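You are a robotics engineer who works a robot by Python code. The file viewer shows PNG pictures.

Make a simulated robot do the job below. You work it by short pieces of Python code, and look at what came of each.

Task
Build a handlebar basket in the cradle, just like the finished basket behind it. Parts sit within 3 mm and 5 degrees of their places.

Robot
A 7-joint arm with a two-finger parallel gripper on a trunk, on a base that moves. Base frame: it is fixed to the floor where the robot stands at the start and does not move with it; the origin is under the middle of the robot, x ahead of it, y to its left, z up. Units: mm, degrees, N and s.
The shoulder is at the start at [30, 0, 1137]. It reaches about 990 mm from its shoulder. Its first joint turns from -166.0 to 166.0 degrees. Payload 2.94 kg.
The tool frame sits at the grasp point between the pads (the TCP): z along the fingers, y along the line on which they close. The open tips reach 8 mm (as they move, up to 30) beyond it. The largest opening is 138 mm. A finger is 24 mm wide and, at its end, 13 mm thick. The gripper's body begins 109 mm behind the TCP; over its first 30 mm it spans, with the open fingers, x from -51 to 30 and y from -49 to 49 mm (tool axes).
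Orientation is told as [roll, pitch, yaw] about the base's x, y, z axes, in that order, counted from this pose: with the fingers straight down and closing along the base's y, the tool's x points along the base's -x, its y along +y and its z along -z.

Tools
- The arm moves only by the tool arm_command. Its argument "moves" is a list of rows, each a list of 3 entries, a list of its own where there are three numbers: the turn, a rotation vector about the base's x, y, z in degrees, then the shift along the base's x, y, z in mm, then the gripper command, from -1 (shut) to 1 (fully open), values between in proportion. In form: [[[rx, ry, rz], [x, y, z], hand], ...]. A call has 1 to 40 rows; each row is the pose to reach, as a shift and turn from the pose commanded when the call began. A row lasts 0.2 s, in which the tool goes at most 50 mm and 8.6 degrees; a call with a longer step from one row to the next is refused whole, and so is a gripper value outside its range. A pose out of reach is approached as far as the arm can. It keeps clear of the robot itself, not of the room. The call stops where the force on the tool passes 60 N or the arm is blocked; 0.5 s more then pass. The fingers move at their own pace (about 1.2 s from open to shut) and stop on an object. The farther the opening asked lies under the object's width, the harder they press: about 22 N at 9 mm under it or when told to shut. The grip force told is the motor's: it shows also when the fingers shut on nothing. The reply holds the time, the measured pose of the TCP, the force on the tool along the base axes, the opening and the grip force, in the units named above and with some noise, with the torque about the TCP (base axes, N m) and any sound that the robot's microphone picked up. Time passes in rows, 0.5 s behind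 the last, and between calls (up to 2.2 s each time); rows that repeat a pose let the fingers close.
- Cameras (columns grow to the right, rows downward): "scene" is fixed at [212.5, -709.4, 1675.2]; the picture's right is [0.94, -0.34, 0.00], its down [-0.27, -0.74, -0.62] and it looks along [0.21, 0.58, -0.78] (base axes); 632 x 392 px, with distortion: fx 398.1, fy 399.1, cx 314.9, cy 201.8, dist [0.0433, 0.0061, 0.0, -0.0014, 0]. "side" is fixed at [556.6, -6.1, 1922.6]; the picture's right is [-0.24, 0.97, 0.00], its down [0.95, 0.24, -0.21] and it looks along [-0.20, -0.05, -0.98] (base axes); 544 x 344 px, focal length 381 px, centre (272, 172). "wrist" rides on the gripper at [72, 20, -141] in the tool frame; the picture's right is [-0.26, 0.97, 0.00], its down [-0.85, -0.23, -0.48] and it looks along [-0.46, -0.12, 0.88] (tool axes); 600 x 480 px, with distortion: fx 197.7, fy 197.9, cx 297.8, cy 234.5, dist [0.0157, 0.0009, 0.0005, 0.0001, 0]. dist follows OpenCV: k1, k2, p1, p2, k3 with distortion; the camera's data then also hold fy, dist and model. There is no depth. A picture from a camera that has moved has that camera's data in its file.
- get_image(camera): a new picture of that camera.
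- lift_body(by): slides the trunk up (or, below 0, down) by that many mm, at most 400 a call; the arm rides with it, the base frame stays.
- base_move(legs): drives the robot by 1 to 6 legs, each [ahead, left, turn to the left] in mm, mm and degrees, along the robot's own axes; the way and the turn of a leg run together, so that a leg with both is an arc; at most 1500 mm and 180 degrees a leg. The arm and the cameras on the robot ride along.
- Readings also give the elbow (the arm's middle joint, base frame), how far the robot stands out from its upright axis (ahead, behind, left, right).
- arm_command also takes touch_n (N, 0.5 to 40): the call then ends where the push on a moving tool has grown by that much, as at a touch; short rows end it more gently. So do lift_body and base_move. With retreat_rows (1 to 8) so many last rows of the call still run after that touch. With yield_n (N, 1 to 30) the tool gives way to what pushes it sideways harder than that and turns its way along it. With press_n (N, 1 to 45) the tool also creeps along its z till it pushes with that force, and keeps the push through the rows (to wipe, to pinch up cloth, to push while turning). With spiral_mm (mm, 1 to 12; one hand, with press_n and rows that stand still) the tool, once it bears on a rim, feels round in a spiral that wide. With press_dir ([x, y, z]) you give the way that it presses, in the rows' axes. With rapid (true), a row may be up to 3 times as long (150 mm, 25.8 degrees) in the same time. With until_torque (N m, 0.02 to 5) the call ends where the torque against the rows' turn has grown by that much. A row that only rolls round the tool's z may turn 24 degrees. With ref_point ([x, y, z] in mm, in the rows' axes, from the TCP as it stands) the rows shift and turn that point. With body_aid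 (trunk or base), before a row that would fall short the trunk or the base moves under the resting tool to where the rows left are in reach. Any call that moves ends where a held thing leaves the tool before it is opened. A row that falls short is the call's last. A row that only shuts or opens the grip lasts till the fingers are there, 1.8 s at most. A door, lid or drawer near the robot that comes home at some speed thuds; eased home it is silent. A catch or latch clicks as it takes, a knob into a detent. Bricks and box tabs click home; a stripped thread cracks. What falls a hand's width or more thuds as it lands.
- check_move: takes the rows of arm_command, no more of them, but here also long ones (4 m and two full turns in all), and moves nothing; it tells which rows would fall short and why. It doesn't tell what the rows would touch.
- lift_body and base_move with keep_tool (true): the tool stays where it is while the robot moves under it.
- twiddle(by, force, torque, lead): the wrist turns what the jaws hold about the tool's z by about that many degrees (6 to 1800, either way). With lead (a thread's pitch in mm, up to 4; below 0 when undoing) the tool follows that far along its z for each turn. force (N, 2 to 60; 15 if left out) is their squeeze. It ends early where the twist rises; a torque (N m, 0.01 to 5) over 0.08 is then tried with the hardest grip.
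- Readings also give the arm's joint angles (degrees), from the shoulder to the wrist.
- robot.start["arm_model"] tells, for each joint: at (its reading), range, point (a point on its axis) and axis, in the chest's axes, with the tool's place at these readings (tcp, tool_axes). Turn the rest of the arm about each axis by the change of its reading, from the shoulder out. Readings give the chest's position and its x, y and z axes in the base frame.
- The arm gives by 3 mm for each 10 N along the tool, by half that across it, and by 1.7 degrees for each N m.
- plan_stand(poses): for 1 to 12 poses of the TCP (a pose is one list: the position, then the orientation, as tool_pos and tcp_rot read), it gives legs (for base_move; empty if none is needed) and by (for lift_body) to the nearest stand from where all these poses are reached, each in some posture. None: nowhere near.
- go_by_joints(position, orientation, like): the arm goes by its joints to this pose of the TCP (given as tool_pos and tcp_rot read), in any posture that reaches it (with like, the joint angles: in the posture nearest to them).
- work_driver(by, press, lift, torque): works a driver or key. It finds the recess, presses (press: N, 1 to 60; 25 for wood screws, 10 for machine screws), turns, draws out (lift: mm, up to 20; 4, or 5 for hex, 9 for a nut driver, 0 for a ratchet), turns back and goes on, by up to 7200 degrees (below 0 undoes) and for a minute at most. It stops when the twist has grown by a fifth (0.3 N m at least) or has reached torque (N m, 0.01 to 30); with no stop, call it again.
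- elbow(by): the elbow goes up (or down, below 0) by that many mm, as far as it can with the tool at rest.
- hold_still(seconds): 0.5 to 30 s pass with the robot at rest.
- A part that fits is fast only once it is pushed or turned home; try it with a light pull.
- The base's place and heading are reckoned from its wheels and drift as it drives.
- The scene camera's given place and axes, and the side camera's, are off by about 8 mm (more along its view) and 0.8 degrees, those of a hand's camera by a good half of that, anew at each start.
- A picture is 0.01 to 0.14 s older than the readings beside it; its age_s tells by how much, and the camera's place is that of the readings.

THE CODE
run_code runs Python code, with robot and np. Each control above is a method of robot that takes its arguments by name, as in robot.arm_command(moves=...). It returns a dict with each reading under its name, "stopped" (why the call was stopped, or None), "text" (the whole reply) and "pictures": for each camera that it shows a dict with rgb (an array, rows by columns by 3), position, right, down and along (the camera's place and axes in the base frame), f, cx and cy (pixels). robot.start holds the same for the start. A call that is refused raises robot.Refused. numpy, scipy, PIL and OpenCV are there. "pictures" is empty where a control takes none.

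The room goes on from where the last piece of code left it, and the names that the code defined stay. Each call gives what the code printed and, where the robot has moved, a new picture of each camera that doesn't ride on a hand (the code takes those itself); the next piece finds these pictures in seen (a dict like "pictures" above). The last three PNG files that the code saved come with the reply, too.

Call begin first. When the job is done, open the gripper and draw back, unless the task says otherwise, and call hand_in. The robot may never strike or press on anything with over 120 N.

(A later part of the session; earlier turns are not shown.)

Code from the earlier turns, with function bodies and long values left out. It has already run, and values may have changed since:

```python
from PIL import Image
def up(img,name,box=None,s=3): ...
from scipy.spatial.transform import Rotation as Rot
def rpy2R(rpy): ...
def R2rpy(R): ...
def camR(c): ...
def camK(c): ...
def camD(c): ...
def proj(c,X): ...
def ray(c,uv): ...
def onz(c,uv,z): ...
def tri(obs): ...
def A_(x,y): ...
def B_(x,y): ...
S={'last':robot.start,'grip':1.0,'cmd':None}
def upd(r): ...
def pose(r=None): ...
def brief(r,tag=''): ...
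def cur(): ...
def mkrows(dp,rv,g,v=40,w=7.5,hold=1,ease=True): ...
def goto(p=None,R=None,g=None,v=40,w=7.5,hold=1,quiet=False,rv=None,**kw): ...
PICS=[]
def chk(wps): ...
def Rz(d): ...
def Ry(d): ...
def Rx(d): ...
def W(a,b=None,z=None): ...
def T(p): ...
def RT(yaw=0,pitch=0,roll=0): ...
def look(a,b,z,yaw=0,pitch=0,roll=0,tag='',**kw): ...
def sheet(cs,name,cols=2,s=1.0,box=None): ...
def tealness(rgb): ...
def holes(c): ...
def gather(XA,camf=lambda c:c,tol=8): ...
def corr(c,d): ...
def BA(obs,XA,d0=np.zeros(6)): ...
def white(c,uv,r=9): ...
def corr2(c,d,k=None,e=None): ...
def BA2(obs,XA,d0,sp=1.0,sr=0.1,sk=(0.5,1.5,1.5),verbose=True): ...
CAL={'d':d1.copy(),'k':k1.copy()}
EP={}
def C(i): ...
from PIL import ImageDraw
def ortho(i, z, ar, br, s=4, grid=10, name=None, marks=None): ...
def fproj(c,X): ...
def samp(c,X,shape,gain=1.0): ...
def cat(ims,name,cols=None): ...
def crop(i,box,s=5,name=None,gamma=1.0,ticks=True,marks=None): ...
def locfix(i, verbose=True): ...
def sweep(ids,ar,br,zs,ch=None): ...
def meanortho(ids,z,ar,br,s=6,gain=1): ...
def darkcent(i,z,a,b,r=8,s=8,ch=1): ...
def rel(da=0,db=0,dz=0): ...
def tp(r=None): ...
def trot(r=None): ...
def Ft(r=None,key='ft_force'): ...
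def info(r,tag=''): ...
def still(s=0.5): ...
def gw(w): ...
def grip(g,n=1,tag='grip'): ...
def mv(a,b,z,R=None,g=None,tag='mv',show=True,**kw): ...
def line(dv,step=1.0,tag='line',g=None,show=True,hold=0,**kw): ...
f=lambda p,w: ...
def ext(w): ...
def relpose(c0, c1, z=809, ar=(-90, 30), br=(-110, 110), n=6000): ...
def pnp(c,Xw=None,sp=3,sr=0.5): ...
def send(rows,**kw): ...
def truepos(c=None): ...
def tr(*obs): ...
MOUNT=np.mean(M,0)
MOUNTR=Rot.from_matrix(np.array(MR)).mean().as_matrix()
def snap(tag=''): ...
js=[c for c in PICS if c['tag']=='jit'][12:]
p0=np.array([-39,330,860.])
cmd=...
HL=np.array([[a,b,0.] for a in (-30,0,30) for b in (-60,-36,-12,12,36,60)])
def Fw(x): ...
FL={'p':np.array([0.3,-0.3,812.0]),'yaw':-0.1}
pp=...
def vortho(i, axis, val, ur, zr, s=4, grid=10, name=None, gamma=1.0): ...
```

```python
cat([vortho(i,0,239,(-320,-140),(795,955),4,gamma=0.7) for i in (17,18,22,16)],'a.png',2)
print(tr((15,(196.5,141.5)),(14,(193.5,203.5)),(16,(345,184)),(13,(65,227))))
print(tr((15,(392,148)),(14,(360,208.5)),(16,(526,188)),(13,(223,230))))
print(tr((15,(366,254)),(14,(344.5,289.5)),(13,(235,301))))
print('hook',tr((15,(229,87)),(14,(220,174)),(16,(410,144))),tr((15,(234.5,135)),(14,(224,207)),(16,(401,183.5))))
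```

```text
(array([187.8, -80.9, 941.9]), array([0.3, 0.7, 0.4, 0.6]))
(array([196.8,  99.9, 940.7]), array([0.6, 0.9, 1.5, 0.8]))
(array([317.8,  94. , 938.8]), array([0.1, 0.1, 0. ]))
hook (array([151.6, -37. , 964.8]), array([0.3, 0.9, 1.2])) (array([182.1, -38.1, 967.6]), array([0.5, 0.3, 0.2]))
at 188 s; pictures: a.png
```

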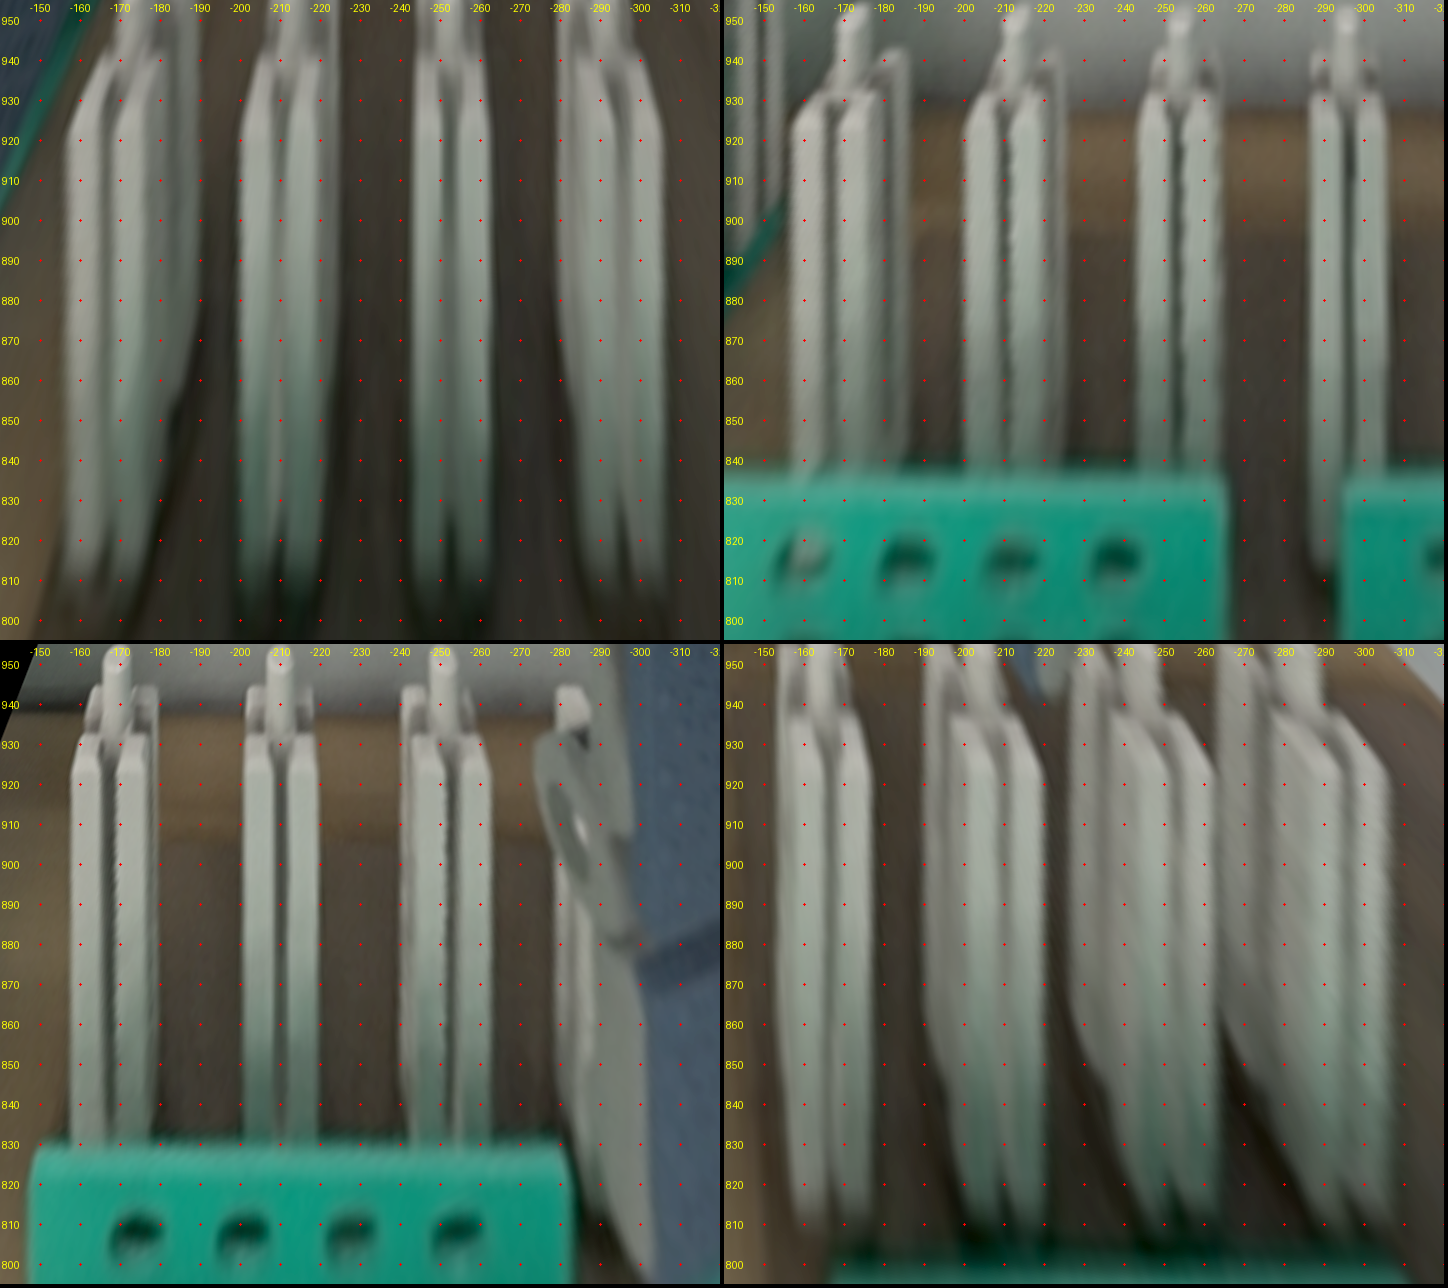

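```python
_snap0=snap
def snap(tag=''):
    c=_snap0(tag); rd=pose()[0]
    est=(rd+c['tp'])/2
    if S['cmd'] is not None and np.linalg.norm(S['last']['ft_force'])<3 and np.linalg.norm(S['cmd'][0]-est)<3:
        wc=1/(S['var']+0.2); wm=1/0.25
        est=(wc*S['cmd'][0]+wm*est)/(wc+wm)
    EP[c['id']]=np.r_[est-c['tp'],0,0,0]
    return c
def ctp(c):
    c=PICS[c] if isinstance(c,(int,np.integer)) else c
    return T(c['tp']+EP.get(c['id'],np.zeros(6))[:3])
def crop_at(c,X,r=40,s=8,name=None,gamma=0.8,marks=None):
    c=PICS[c] if isinstance(c,(int,np.integer)) else c
    uv=fproj(C(c),W(np.atleast_2d(np.array(X,float)))); m=uv.mean(0).round().astype(int)
    rx,ry=(r,r) if np.isscalar(r) else r
    return crop(c,(int(m[0]-rx),int(m[1]-ry),int(m[0]+rx),int(m[1]+ry)),s,name,gamma,marks=uv if marks is None else marks)
POSTS=[(247.2,-166.8),(247.2,-209.8),(247.2,-252.6),(247.2,-295.6)]
mv(0,-30,1020,RT(-90),g=gw(40)); mv(200,-200,1030,RT(-90)); mv(247.2,-166.8,985,RT(-90),v=15)
c=snap('post1'); print(c['id'],ctp(c))
cat([crop(c,(150,60,450,340),3,None,0.8),ortho(c['id'],942.3,(225,270),(-190,-145),12,5),ortho(c['id'],925,(225,270),(-190,-145),12,5)],'a.png',2)
```

```text
mv T [  -1.7  -30.5 1019.8] rot [ -0.1   0.1 -89.7] F [-0.2  0.1 -0.6] M [ 0.02 -0.01 -0.01] w 39.7 g 0.0 stop None 
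mv T [ 200.3 -200.8 1029.4] rot [  0.   0. -90.] F [0.6 0.1 0.1] M [ 0.03 -0.01  0.01] w 39.7 g 0.1 stop None 
mv T [ 246.3 -166.6  985.9] rot [ -0.1   0.  -90. ] F [0.2 1.1 0.7] M [ 0.01 -0.01  0.01] w 39.7 g 0.0 stop None 
76 [ 246.29 -166.82  985.34]
at 194 s; pictures: scene, side, a.png
```

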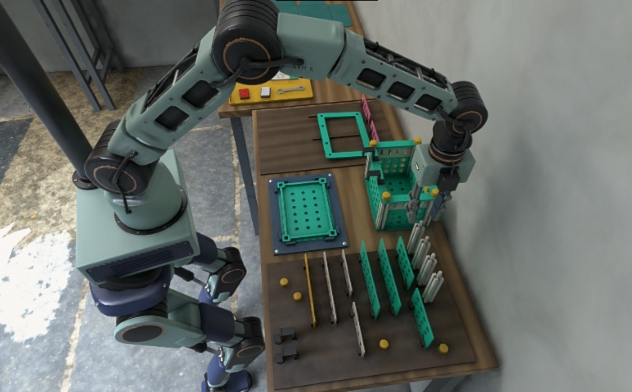

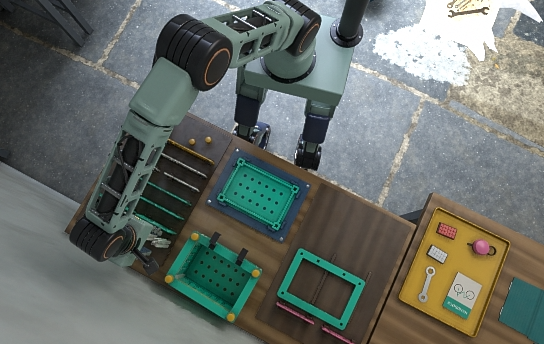

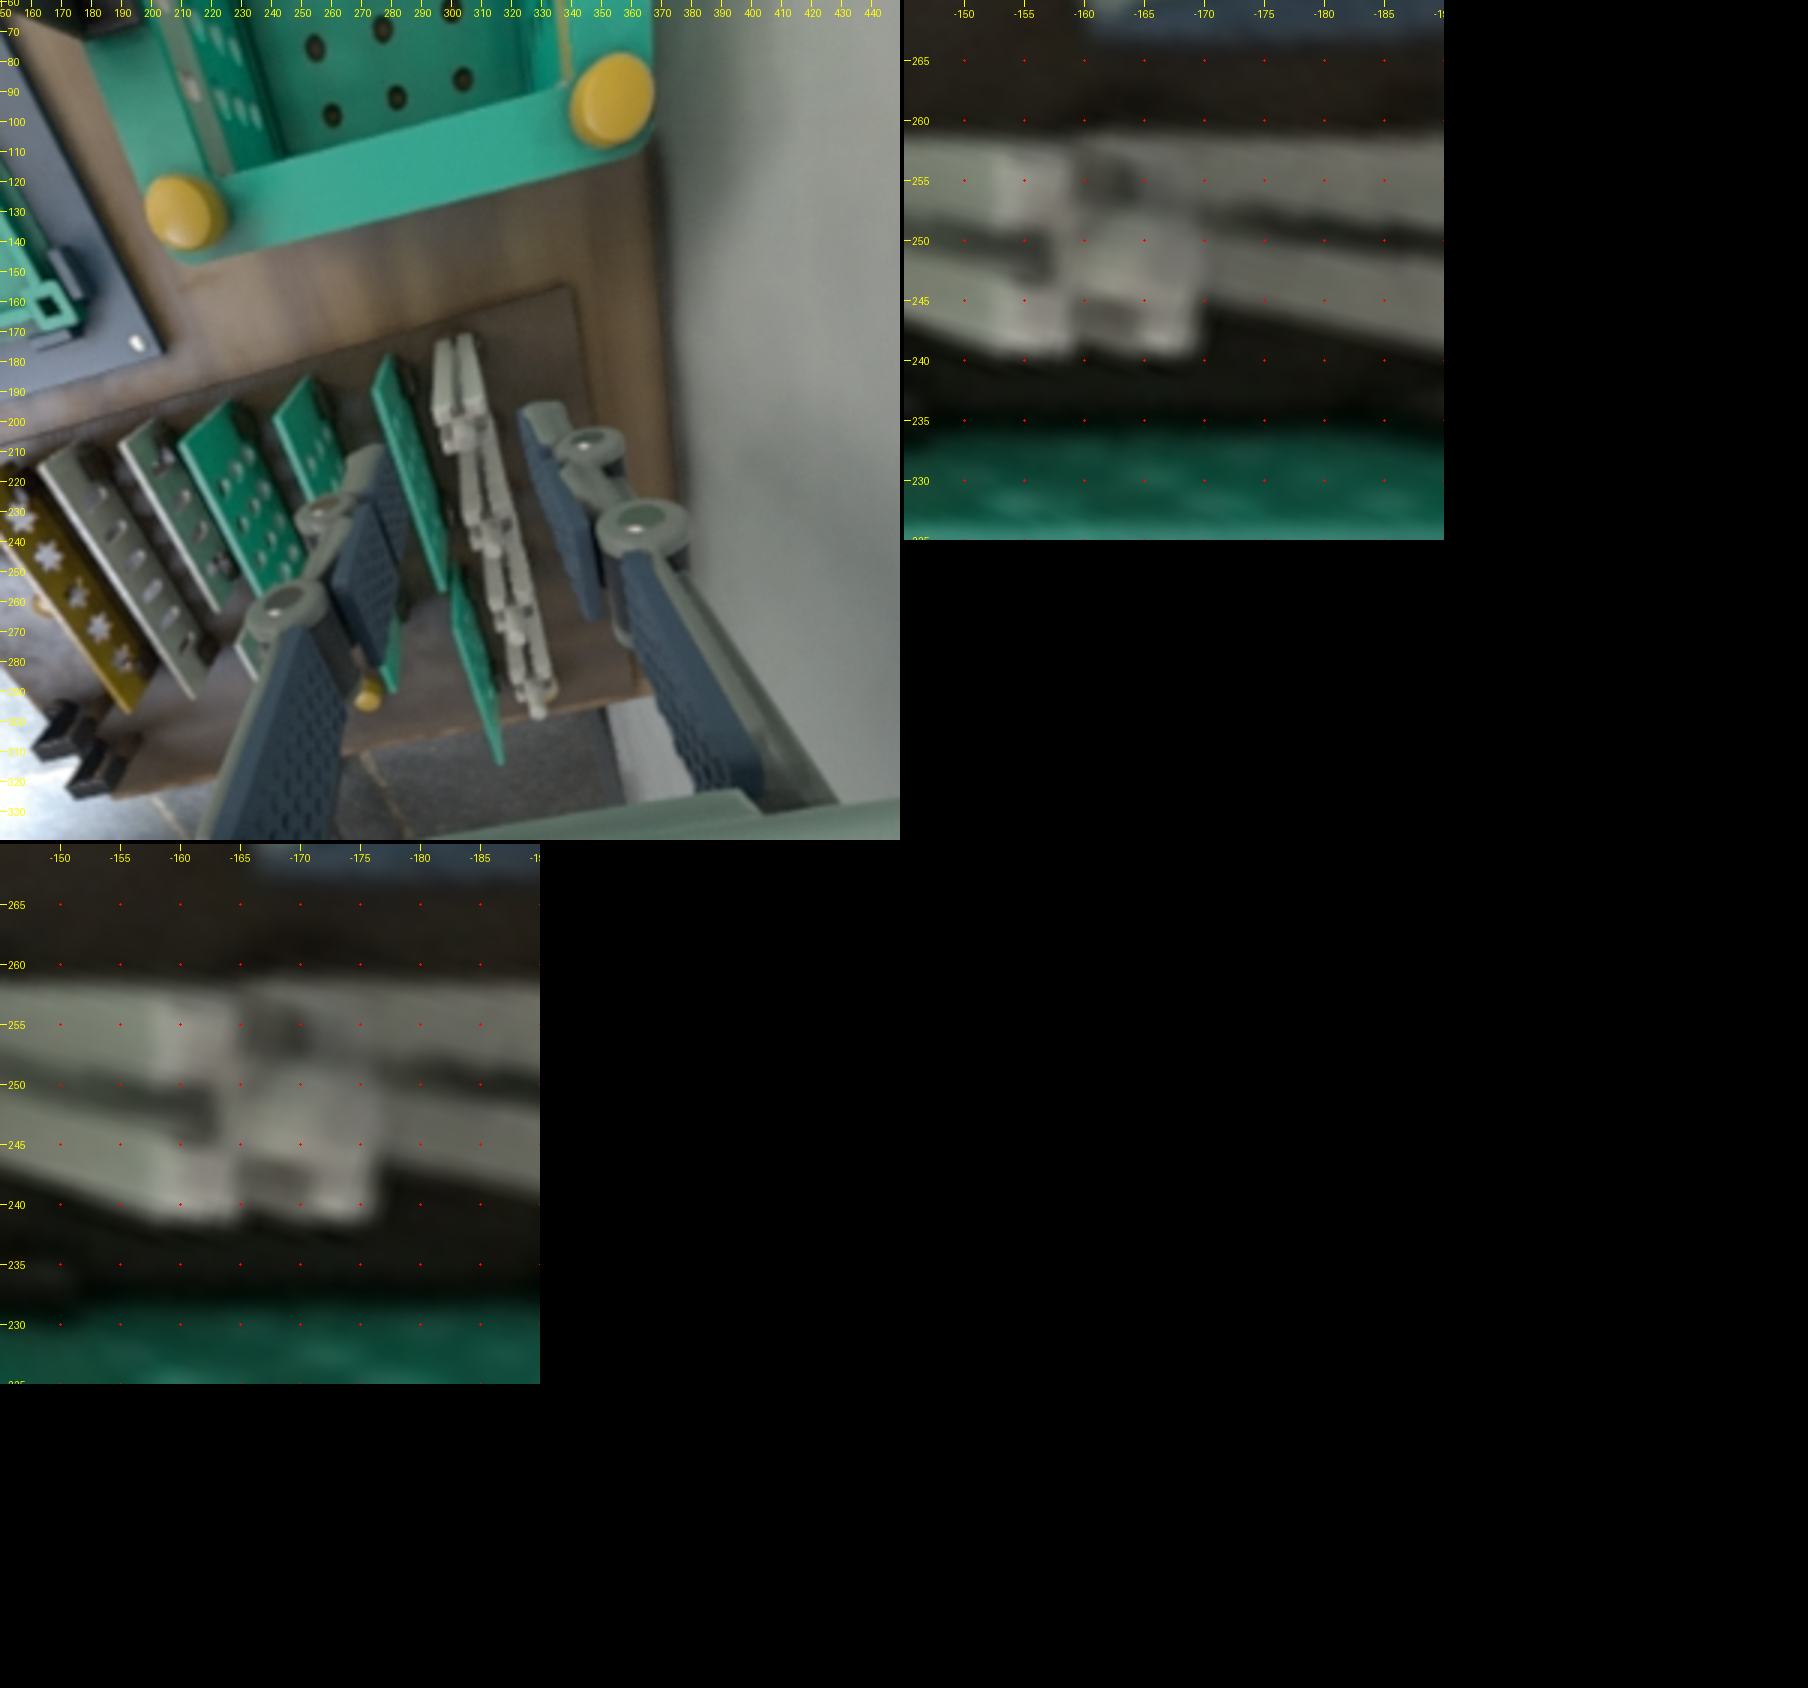

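```python
mv(247.8,-167,945,RT(-90),v=12,touch_n=6); mv(247.8,-167,917,RT(-90),v=6,touch_n=6)
c0=snap('post1 pre')
grip(gw(22)); grip(gw(8),2); info(still())
c1=snap('post1 grip'); 
r=line((0,0,20),2,touch_n=12,hold=2)
c2=snap('post1 lift')
cat([crop(c,(255,150,365,290),6,None,0.8) for c in (c0,c1,c2)],'a.png',3)
```

```text
mv T [ 247.6 -165.2  942.9] rot [ -0.1   0.  -90. ] F [ 0.2 -0.7  0.1] M [0.01 0.02 0.03] w 39.7 g 0.1 stop None 
mv T [ 247.3 -167.7  917. ] rot [  0.   0. -90.] F [ 0.   0.4 -0.4] M [ 0.   -0.02  0.02] w 39.7 g 0.0 stop None 
grip T [ 247.3 -167.7  916.9] rot [  0.   0. -90.] F [-0.2 -0.3  0.1] M [-0.03 -0.03  0.01] w 21.4 g 0.0 stop None 
grip T [ 247.3 -167.7  916.9] rot [  0.   0. -90.] F [0.1 0.1 0.2] M [ 0.04 -0.02 -0.02] w 18.0 g 22.3 stop None 
 T [ 247.3 -167.7  916.9] rot [  0.   0. -90.] F [ 0.2 -0.2  0.2] M [ 0.   -0.02  0.  ] w 18.0 g 21.8 stop None 
line T [ 247.7 -168.2  937.7] rot [  0.   0. -90.] F [ 0.1  0.2 -0.3] M [0.02 0.   0.01] w 18.0 g 22.2 stop None
at 202 s; pictures: scene, side, a.png
```

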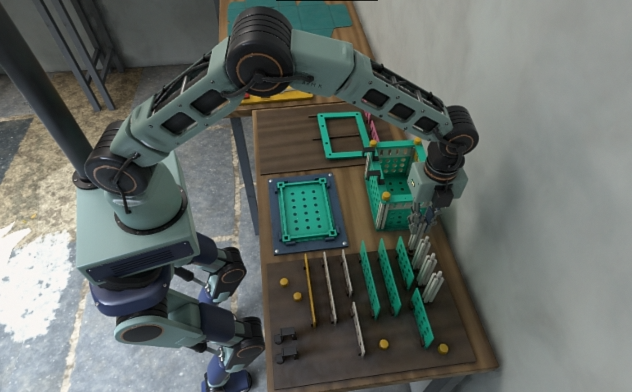

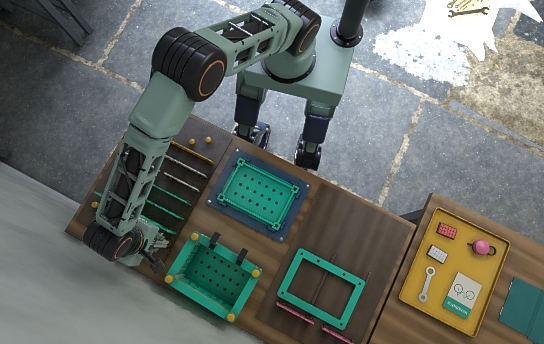

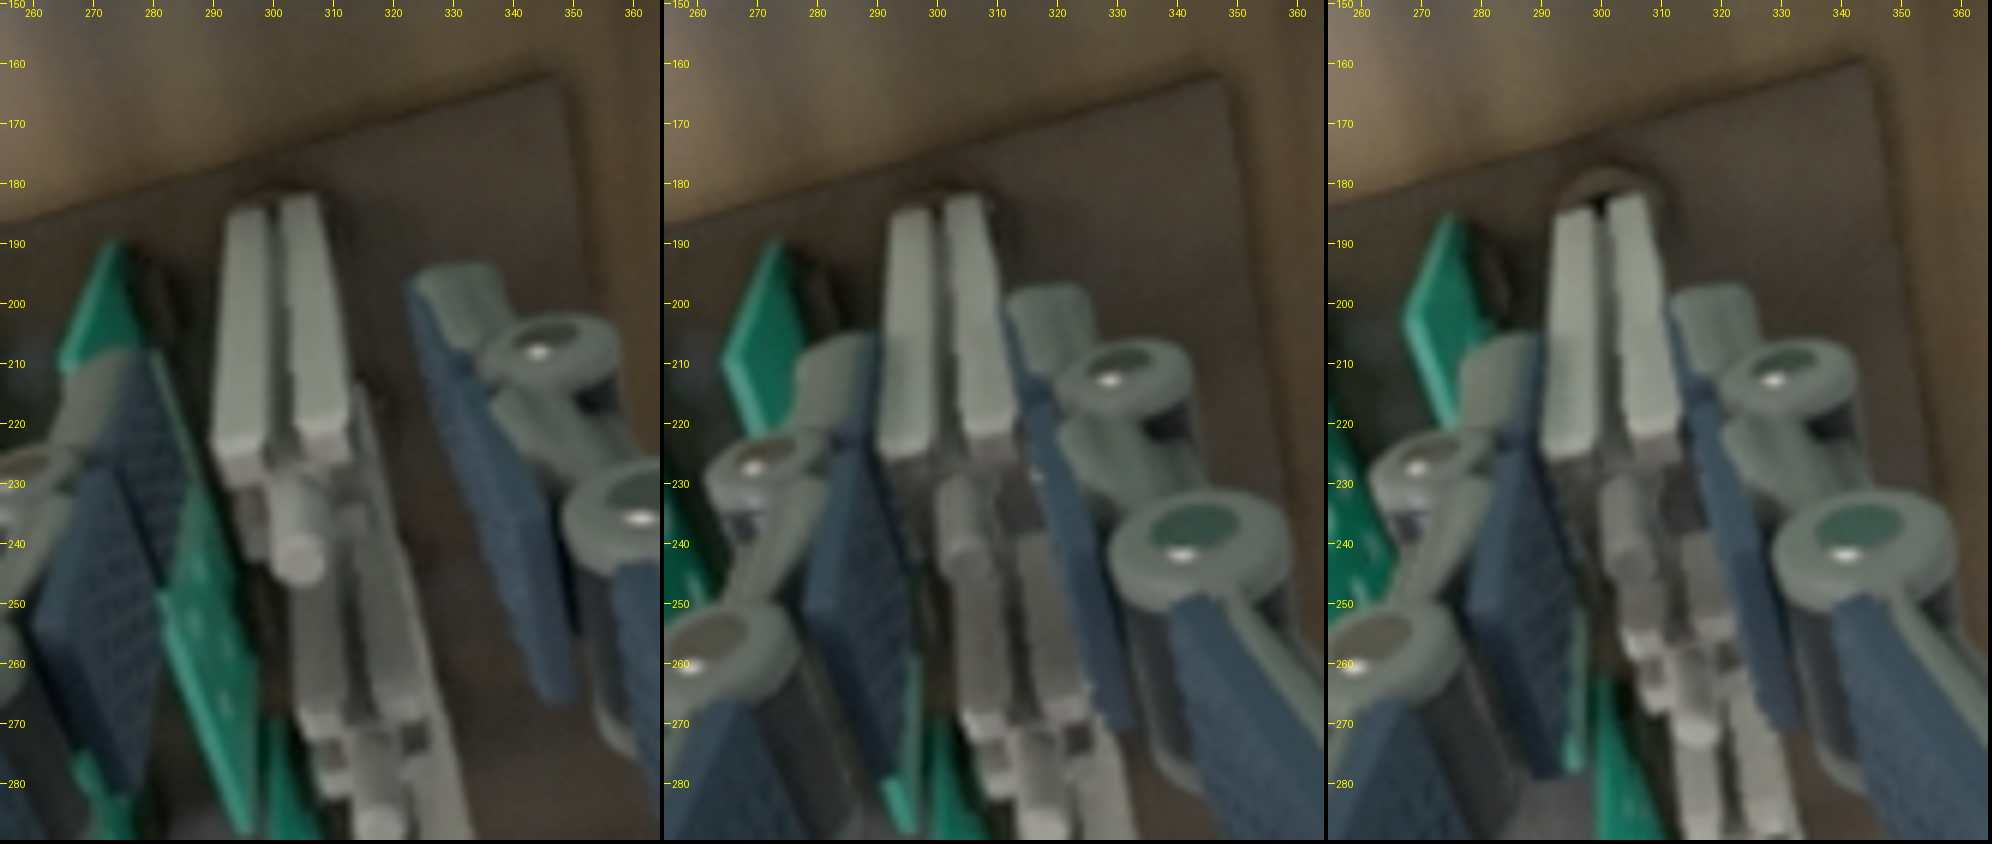

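```python
def toolcam(c):
    c=PICS[c] if isinstance(c,(int,np.integer)) else c
    cc=corr2(c,CAL['d'],CAL['k']); R=c['R']; o=dict(cc)
    o['position']=(cc['position']-c['tp'])@R; o['right'],o['down'],o['along']=(R.T@camR(cc)).T
    return o
def tview(c,axis,val,ur,vr,s=6,grid=5,gamma=0.8):
    # tool-frame plane. axis 'x': cols y, rows z(down). axis 'z': cols y, rows -x. axis 'y': cols x, rows z
    cc=toolcam(c); uu=np.arange(ur[0],ur[1],1/s); vv=np.arange(vr[0],vr[1],1/s)
    V,U=np.meshgrid(vv,uu,indexing='ij'); K=np.full(U.size,float(val))
    X={'x':np.c_[K,U.ravel(),V.ravel()],'z':np.c_[V.ravel(),U.ravel(),K],'y':np.c_[U.ravel(),K,V.ravel()]}[axis]
    o=samp(cc,X,U.shape); o=(255*(o/255.)**gamma).astype(np.uint8); im=Image.fromarray(o)
    if grid:
        dr=ImageDraw.Draw(im); us=np.arange(np.ceil(ur[0]/grid)*grid,ur[1],grid)
        for v in np.arange(np.ceil(vr[0]/grid)*grid,vr[1],grid):
            y=(v-vr[0])*s; dr.text((2,y-5),'%d'%v,fill=(255,255,0))
            for u in us: x=(u-ur[0])*s; dr.ellipse([x-1,y-1,x+1,y+1],fill=(255,0,0))
        for u in us: dr.text(((u-ur[0])*s-6,2),'%d'%u,fill=(255,255,0))
    return im
def truepos(c=None):
    c=c or snap('loc'); e,n,rms=pnp(c,sr=0.15)
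    if n>=4: EP[c['id']]=e
    return ctp(c),n,round(rms,2)
mv(247.5,-167,1015,RT(-90),v=20); mv(110,-160,1015,RT(-90),v=25); mv(60.2,-90.4,1000,RT(-90),v=25); mv(60.2,-90.4,945,RT(-90),v=15)
c=snap('post1 above'); print(c['id'],truepos(c))
cat([crop(c,(120,30,420,300),3,None,0.9),tview(c,'x',9,(-25,25),(-20,120),6),tview(c,'z',-8,(-25,25),(-25,25),10)],'a.png',3)
```

```text
mv T [ 247.2 -167.  1015.2] rot [  0.   0. -90.] F [-0.7 -0.1  1.2] M [-0.02 -0.03  0.  ] w 18.0 g 22.1 stop None 
mv T [ 109.7 -160.8 1014.2] rot [  0.   0. -90.] F [-0.1  0.1 -0.6] M [ 0.02  0.01 -0.02] w 18.0 g 21.4 stop None 
mv T [  59.6  -89.8 1000.2] rot [  0.   0. -90.] F [ 0.3 -0.2 -0.7] M [ 0.02 -0.02 -0.01] w 18.0 g 21.6 stop None 
mv T [ 60.7 -89.9 944.8] rot [ -0.1   0.  -90. ] F [ 0.2 -0.3 -0.3] M [-0.05  0.02  0.  ] w 18.0 g 21.8 stop None 
80 (array([ 60.64, -89.24, 945.07]), 18, np.float64(0.03))
at 209 s; pictures: scene, side
```

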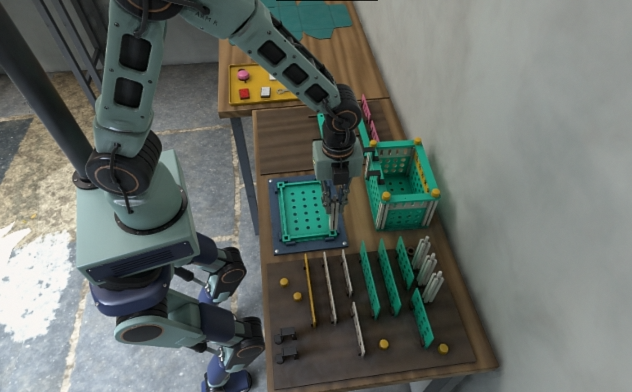

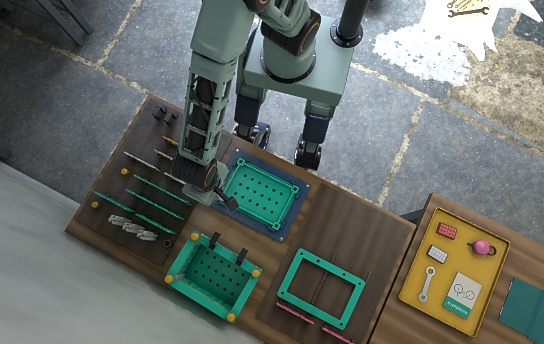

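```python
def cat(ims,name,cols=None,maxw=1990):
    rows=[[]];w=0
    for i in ims:
        if rows[-1] and (w+i.width>maxw or (cols and len(rows[-1])>=cols)): rows.append([]);w=0
        rows[-1].append(i); w+=i.width+4
    Wd=max(sum(i.width+4 for i in r) for r in rows); H=sum(max(i.height for i in r)+4 for r in rows)
    o=Image.new('RGB',(Wd,H)); y=0
    for r in rows:
        x=0
        for i in r: o.paste(i,(x,y)); x+=i.width+4
        y+=max(i.height for i in r)+4
    if max(o.size)>1995: k=1995/max(o.size); o=o.resize((int(o.width*k),int(o.height*k)),Image.LANCZOS)
    o.save(name)
cat([crop(c,(240,130,360,260),6,None,0.9),tview(c,'x',9,(-25,25),(-20,120),6),tview(c,'z',-8,(-25,25),(-25,25),10)],'a.png',3)
```

```text
at 209 s; pictures: a.png
```

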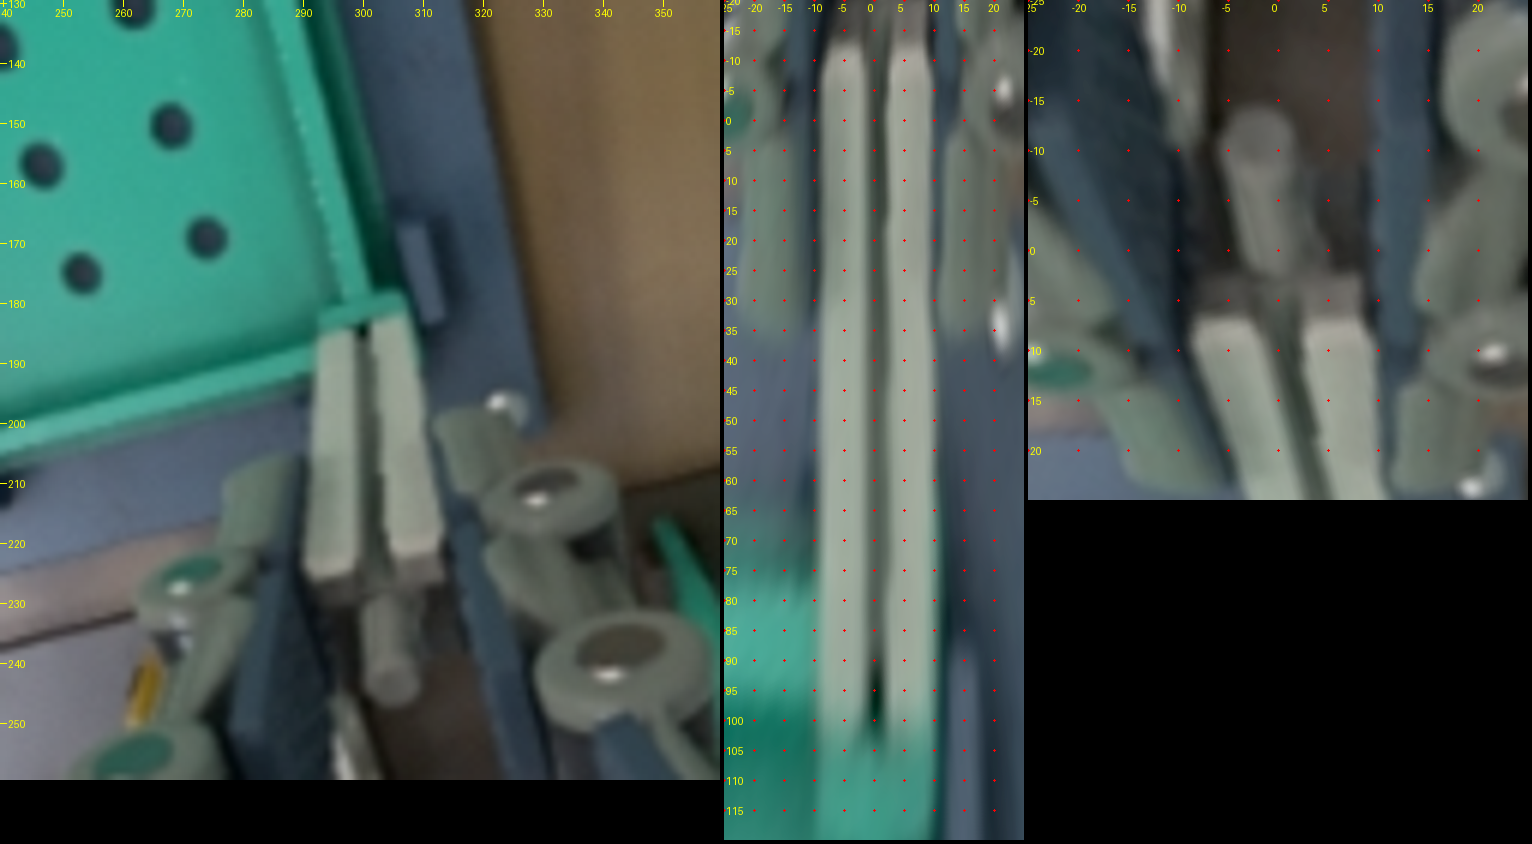

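```python
def servo(tgt,tol=0.45,n=6,loc=None,zt=1.5,quiet=False):
    loc=loc or truepos; tgt=np.array(tgt,float)
    for k in range(n):
        p,nn,rms=loc(); e=tgt-p
        if not quiet: print('  servo',p,nn,rms,'err',e)
        if nn<4: print('  few marks'); return p
        if np.abs(e[:2]).max()<tol and abs(e[2])<zt: break
        if k==n-1: break
        if abs(e[2])<zt: e[2]=0
        line(e*(1 if np.linalg.norm(e)>1.5 else 0.8),3,show=False,hold=1)
    pc,Rc=cur()
    if S['cmd'] is not None: S['cmd']=(pc+0.7*(W(p)-pc),Rc); S['var']=0.1
    return p
sk=T(Fw([60,-90,9])); print(sk)
mv(sk[0]-0.5,sk[1]+0.3,937,RT(-90),v=5)
servo([sk[0]-0.5,sk[1]+0.3,937])
r=line((0,0,-17),0.5,touch_n=4)
print(truepos())
crop(-1,(240,130,360,260),6,'a.png',0.9)
```

```text
[ 60.14 -90.4  821.  ]
mv T [ 61.2 -89.8 936.6] rot [  0.   0. -90.] F [ 0.3  0.9 -0.2] M [ 0.01 -0.01  0.04] w 18.0 g 21.9 stop None 
  servo [ 59.49 -89.21 937.38] 18 0.04 err [ 0.15 -0.9  -0.38]
  servo [ 59.43 -89.21 937.4 ] 18 0.03 err [ 0.21 -0.9  -0.4 ]
  servo [ 59.49 -90.24 937.35] 18 0.04 err [ 0.15  0.14 -0.35]
line T [ 59.3 -91.6 921.6] rot [  0.1   0.  -90. ] F [ 0.2 -0.2  0.6] M [-0.   -0.08 -0.04] w 18.0 g 21.6 stop stopped in row 34: the force on the tool changed by as much as was asked; the commanded pose now lies on the row's line, as far along as the tool got heard: snap
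(array([ 59.84, -90.15, 922.37]), 18, np.float64(0.04))
at 219 s; pictures: scene, side, a.png
```

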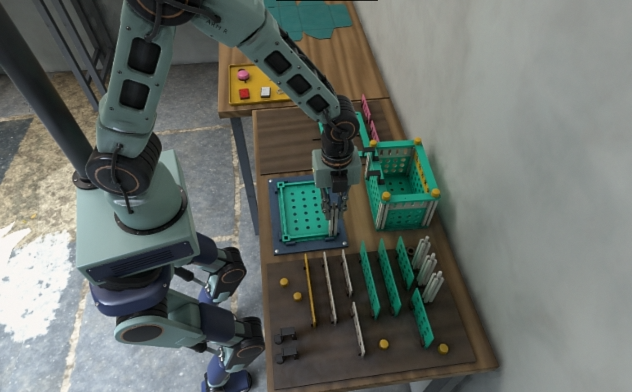

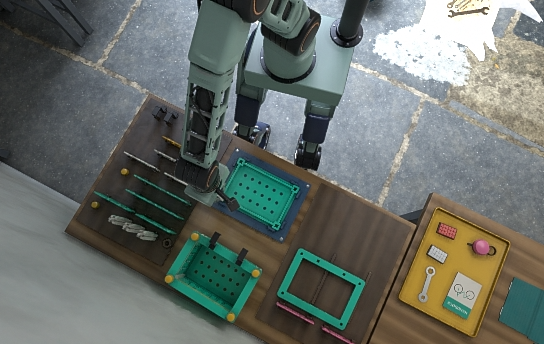

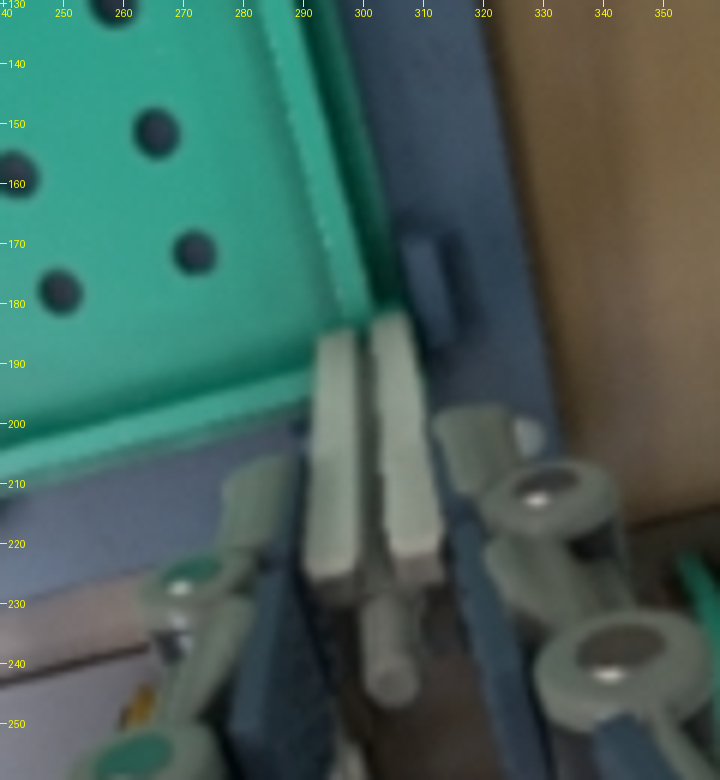

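```python
r=line((0,0,-6),0.4,touch_n=10); print(truepos())
grip(gw(40),2)
line((0,0,70),12,touch_n=5)
c=snap('post1 done'); print(truepos(c))
im0=ortho(c['id'],931,(40,80),(-110,-70),10,5)
def overpost(k):
    a,b=POSTS[k]
    mv(tp()[0],tp()[1],1015,RT(-90),g=gw(40),show=False); mv(150,min(b,-180),1015,RT(-90),show=False); mv(a+0.5,b,985,RT(-90),v=20)
    c=snap('post'); return c
c=overpost(1)
cat([im0,ortho(c['id'],925,(225,270),(POSTS[1][1]-22,POSTS[1][1]+22),12,5)],'a.png')
```

```text
line T [ 59.2 -91.7 921.6] rot [  0.1   0.  -90. ] F [ 0.1 -0.3  0. ] M [-0.01 -0.07 -0.01] w 18.0 g 21.5 stop stopped in row 10: the force on the tool changed by as much as was asked; the commanded pose now lies on the row's line, as far along as the tool got 
(array([ 59.85, -90.22, 922.33]), 18, np.float64(0.04))
grip T [ 59.5 -92.1 922.1] rot [  0.1   0.  -90. ] F [ 0.1  0.1 -0.2] M [0.01 0.01 0.02] w 40.5 g 0.0 stop None 
line T [ 59.8 -91.6 991.3] rot [  0.2  -0.1 -90.1] F [ 0.3 -0.2  0.4] M [ 0.04 -0.02  0.  ] w 40.5 g 0.1 stop None 
(array([ 59.18, -90.27, 991.39]), 18, np.float64(0.03))
mv T [ 248.6 -211.5  985.9] rot [  0.2  -0.1 -90. ] F [0.5 0.3 0.5] M [0.   0.   0.02] w 40.5 g 0.0 stop None
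at 230 s; pictures: scene, side, a.png
```

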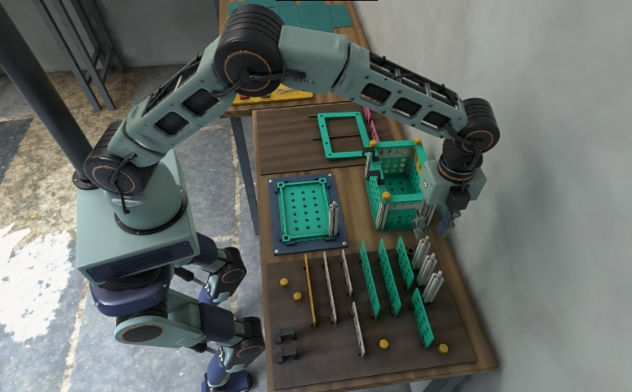

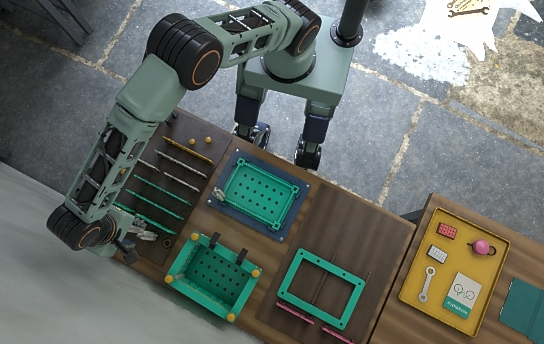

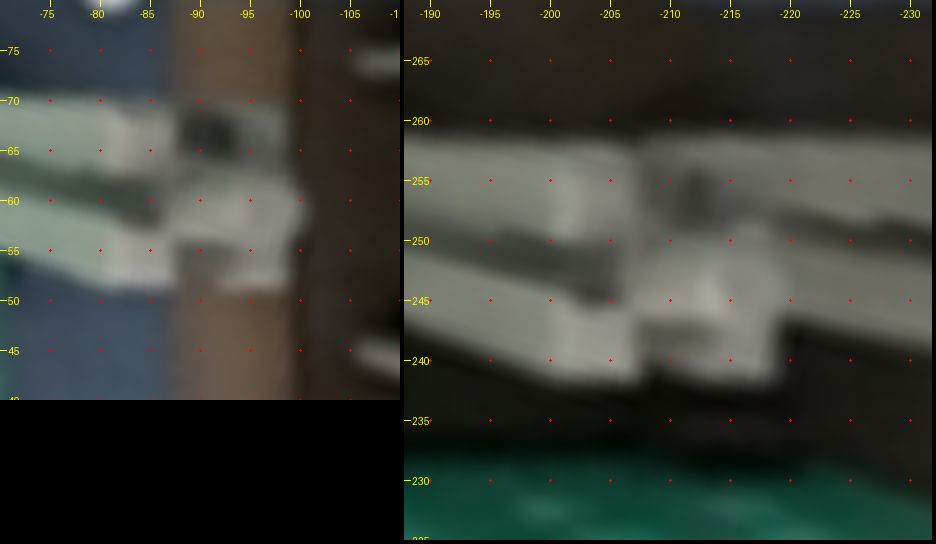

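```python
def pickpost(a,b):
    mv(a,b,945,RT(-90),v=12,touch_n=6,show=False); r=mv(a,b,917,RT(-90),v=6,touch_n=6)
    assert r['stopped'] is None
    grip(gw(22)); r=grip(gw(8),2); assert 16<r['width']<20
    r=line((0,0,20),2,touch_n=12,hold=1); assert r['stopped'] is None
    mv(a,b,1080,RT(-90),v=25,show=False)
def abovesocket(sa,sb):
    sk=T(Fw([sa,sb,9]))
    mv(120,-170,1080,RT(-90),v=30,show=False); mv(sk[0]-0.5,sk[1]+0.3,1080,RT(-90),v=30,show=False); mv(sk[0]-0.5,sk[1]+0.3,945,RT(-90),v=20,show=False)
    mv(sk[0]-0.5,sk[1]+0.3,937,RT(-90),v=5)
    servo([sk[0]-0.5,sk[1]+0.3,937]); c=PICS[-1]
    cat([crop(c,(240,130,360,260),6,None,0.9),tview(c,'x',9,(-25,25),(-20,120),6),tview(c,'z',-8,(-25,25),(-25,25),10)],'a.png',3)
pickpost(247.2,-209.7)
abovesocket(-60,-90)
```

```text
mv T [ 246.9 -207.9  917.1] rot [  0.2  -0.1 -90. ] F [-0.2 -0.   0.2] M [-0.01 -0.    0.  ] w 40.5 g 0.1 stop None 
grip T [ 246.8 -207.9  917.1] rot [  0.2  -0.1 -90. ] F [0.2 0.  0. ] M [-0.03  0.02  0.  ] w 22.5 g 0.0 stop None 
grip T [ 246.8 -207.9  917.1] rot [  0.2  -0.1 -90. ] F [ 0.2 -0.1 -0.2] M [-0.01  0.02 -0.01] w 18.2 g 18.7 stop None 
line T [ 247.4 -209.4  936. ] rot [  0.2  -0.1 -90. ] F [0.3 0.2 0.3] M [-0.02  0.04 -0.02] w 18.2 g 19.1 stop None 
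mv T [-60.6 -89.9 937.3] rot [  0.    0.1 -90. ] F [ 0.3  0.8 -1.2] M [-0.01 -0.02 -0.02] w 18.2 g 19.3 stop None 
  servo [-60.31 -89.72 937.53] 17 0.03 err [-0.05 -0.17 -0.53]
at 248 s; pictures: scene, side, a.png
```

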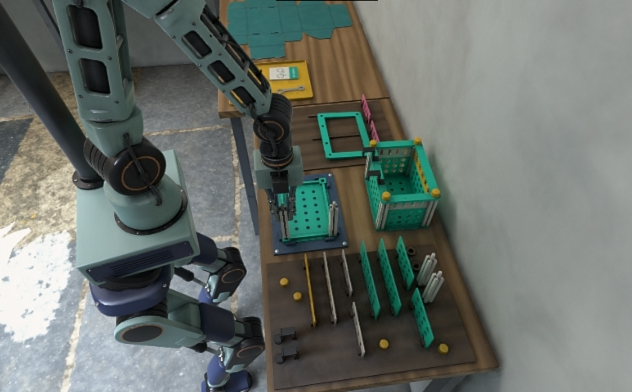

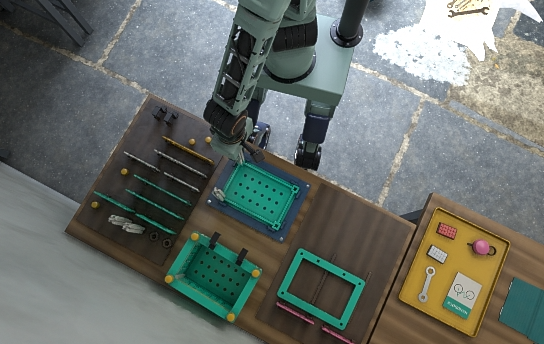

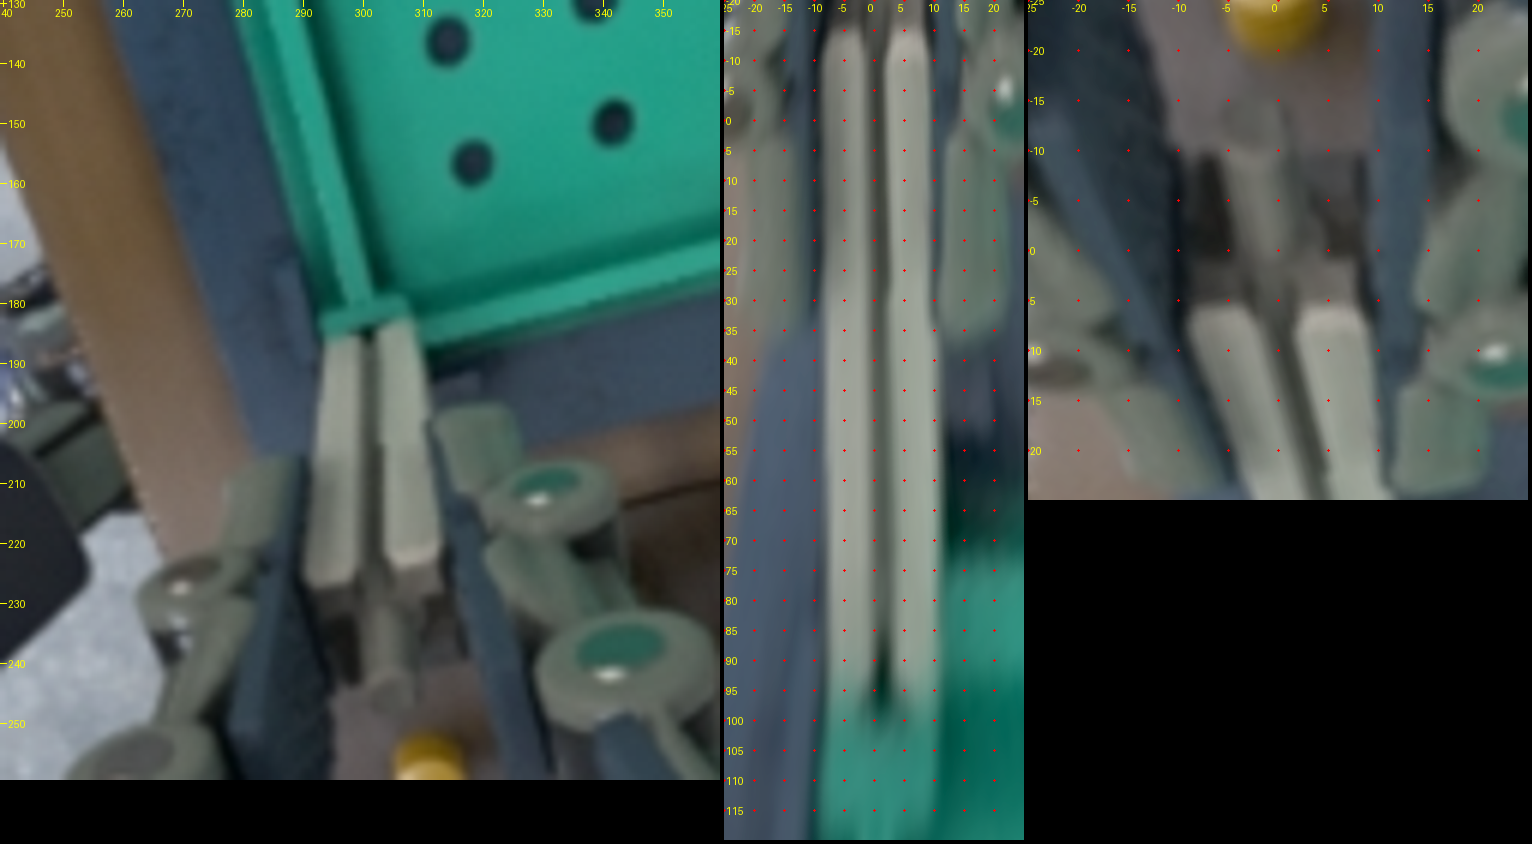

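```python
def insertpost(sa,sb,dy,dx):
    sk=T(Fw([sa,sb,9]))
    servo([sk[0]-0.5-dy,sk[1]+0.3-dx,937])
    r=line((0,0,-17),0.5,touch_n=4); p=truepos(); print(p)
    return r,p[0]
r,p=insertpost(-60,-90,0.65,-1.15)
if p[2]<926:
    r=line((0,0,-6),0.4,touch_n=10); print(truepos())
crop(-1,(240,130,360,260),6,'a.png',0.9)
```

```text
servo [-60.3  -89.74 937.51] 17 0.03 err [-0.71  0.99 -0.51]
  servo [-60.98 -88.53 937.65] 17 0.04 err [-0.03 -0.22 -0.65]
line T [-60.7 -89.6 921.1] rot [ -0.1   0.1 -90. ] F [ 0.3 -0.8  0.2] M [ 0.03  0.11 -0.04] w 18.2 g 19.0 stop stopped in row 33: the force on the tool changed by as much as was asked; the commanded pose now lies on the row's line, as far along as the tool got heard: snap
(array([-60.14, -88.6 , 922.39]), 17, np.float64(0.04))
line T [-60.5 -89.6 921. ] rot [  0.    0.1 -90. ] F [ 0.6 -0.2  0. ] M [-0.02 -0.   -0.04] w 18.2 g 18.9 stop stopped in row 10: the force on the tool changed by as much as was asked; the commanded pose now lies on the row's line, as far along as the tool got 
(array([-60.14, -88.33, 922.55]), 17, np.float64(0.04))
at 258 s; pictures: scene, side, a.png
```

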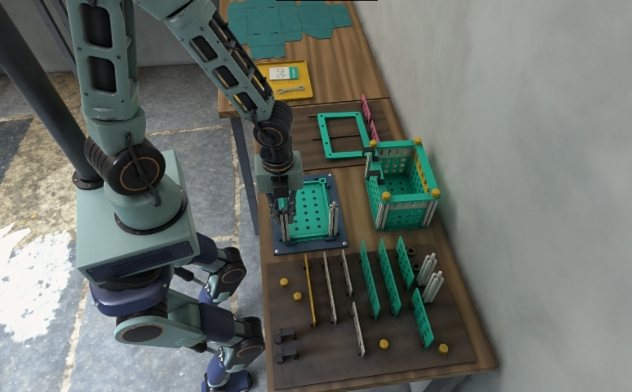

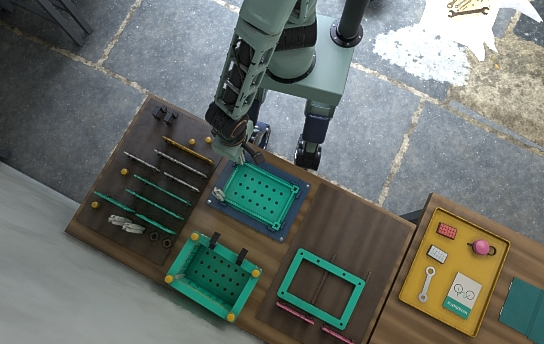

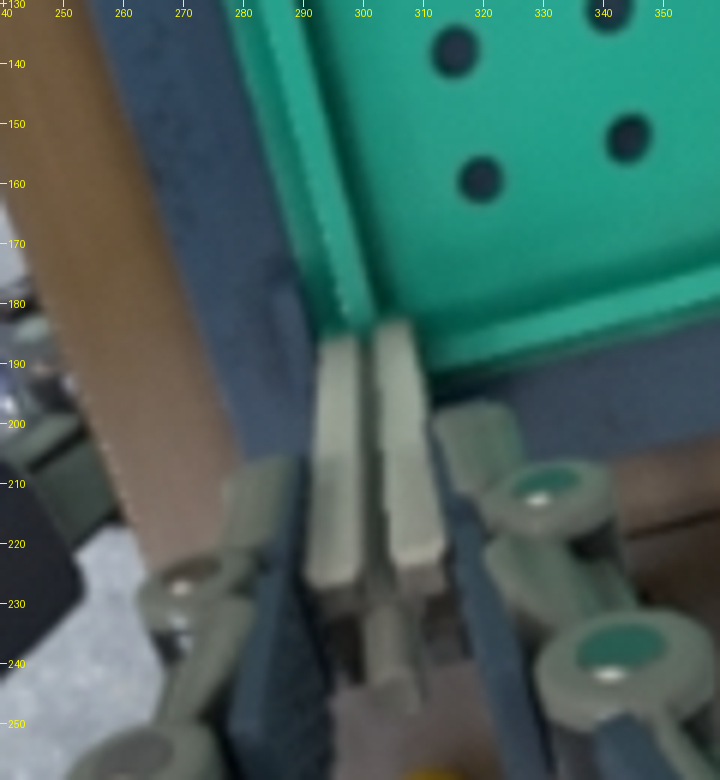

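```python
def leavepost():
    grip(gw(40),2); line((0,0,70),12,touch_n=5,show=False)
leavepost()
c=overpost(2); im=ortho(c['id'],925,(225,270),(POSTS[2][1]-22,POSTS[2][1]+22),12,5,name='b.png')
pickpost(247.2,-252.6)
abovesocket(60,90)
```

```text
grip T [-60.5 -89.6 921.1] rot [  0.    0.1 -90. ] F [0.2 0.  0.4] M [-0.02 -0.01  0.  ] w 40.3 g 0.0 stop None 
mv T [ 248.5 -252.4  985.3] rot [  0.    0.1 -90. ] F [-1.1  0.3 -0.6] M [ 0.01 -0.02  0.04] w 40.3 g 0.0 stop None 
mv T [ 249.5 -252.4  916.8] rot [  0.    0.2 -90. ] F [-0.8 -0.1 -0.2] M [-0.03  0.    0.  ] w 40.3 g 0.0 stop None 
grip T [ 249.4 -252.4  916.8] rot [  0.    0.1 -89.5] F [ 0.1 -0.1 -0. ] M [ 0.04  0.02 -0.01] w 22.6 g 0.1 stop None 
grip T [ 249.5 -252.5  916.9] rot [  0.1   0.1 -89.5] F [0.1 0.1 0.1] M [-0.01 -0.01  0.02] w 18.2 g 21.7 stop None 
line T [ 248.  -254.4  937. ] rot [  0.    0.  -89.5] F [-0.1 -0.5 -0.3] M [ 0.01 -0.02  0.02] w 18.2 g 22.0 stop None 
mv T [ 59.9  89.1 937.2] rot [  0.    0.  -89.9] F [-0.5  0.2  0.1] M [ 0.01 -0.04 -0.02] w 18.2 g 21.9 stop None 
  servo [ 60.03  91.58 939.47] 4 0.07 err [-0.08 -1.68 -2.47]
  servo [ 59.8  89.  935.8] 5 0.02 err [0.15 0.89 1.2 ]
  servo [ 59.59  89.88 935.48] 5 0.05 err [0.36 0.02 1.52]
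  servo [ 60.23  89.9  936.98] 5 0.04 err [-0.28 -0.    0.02]
at 287 s; pictures: scene, side, b.png, a.png
```

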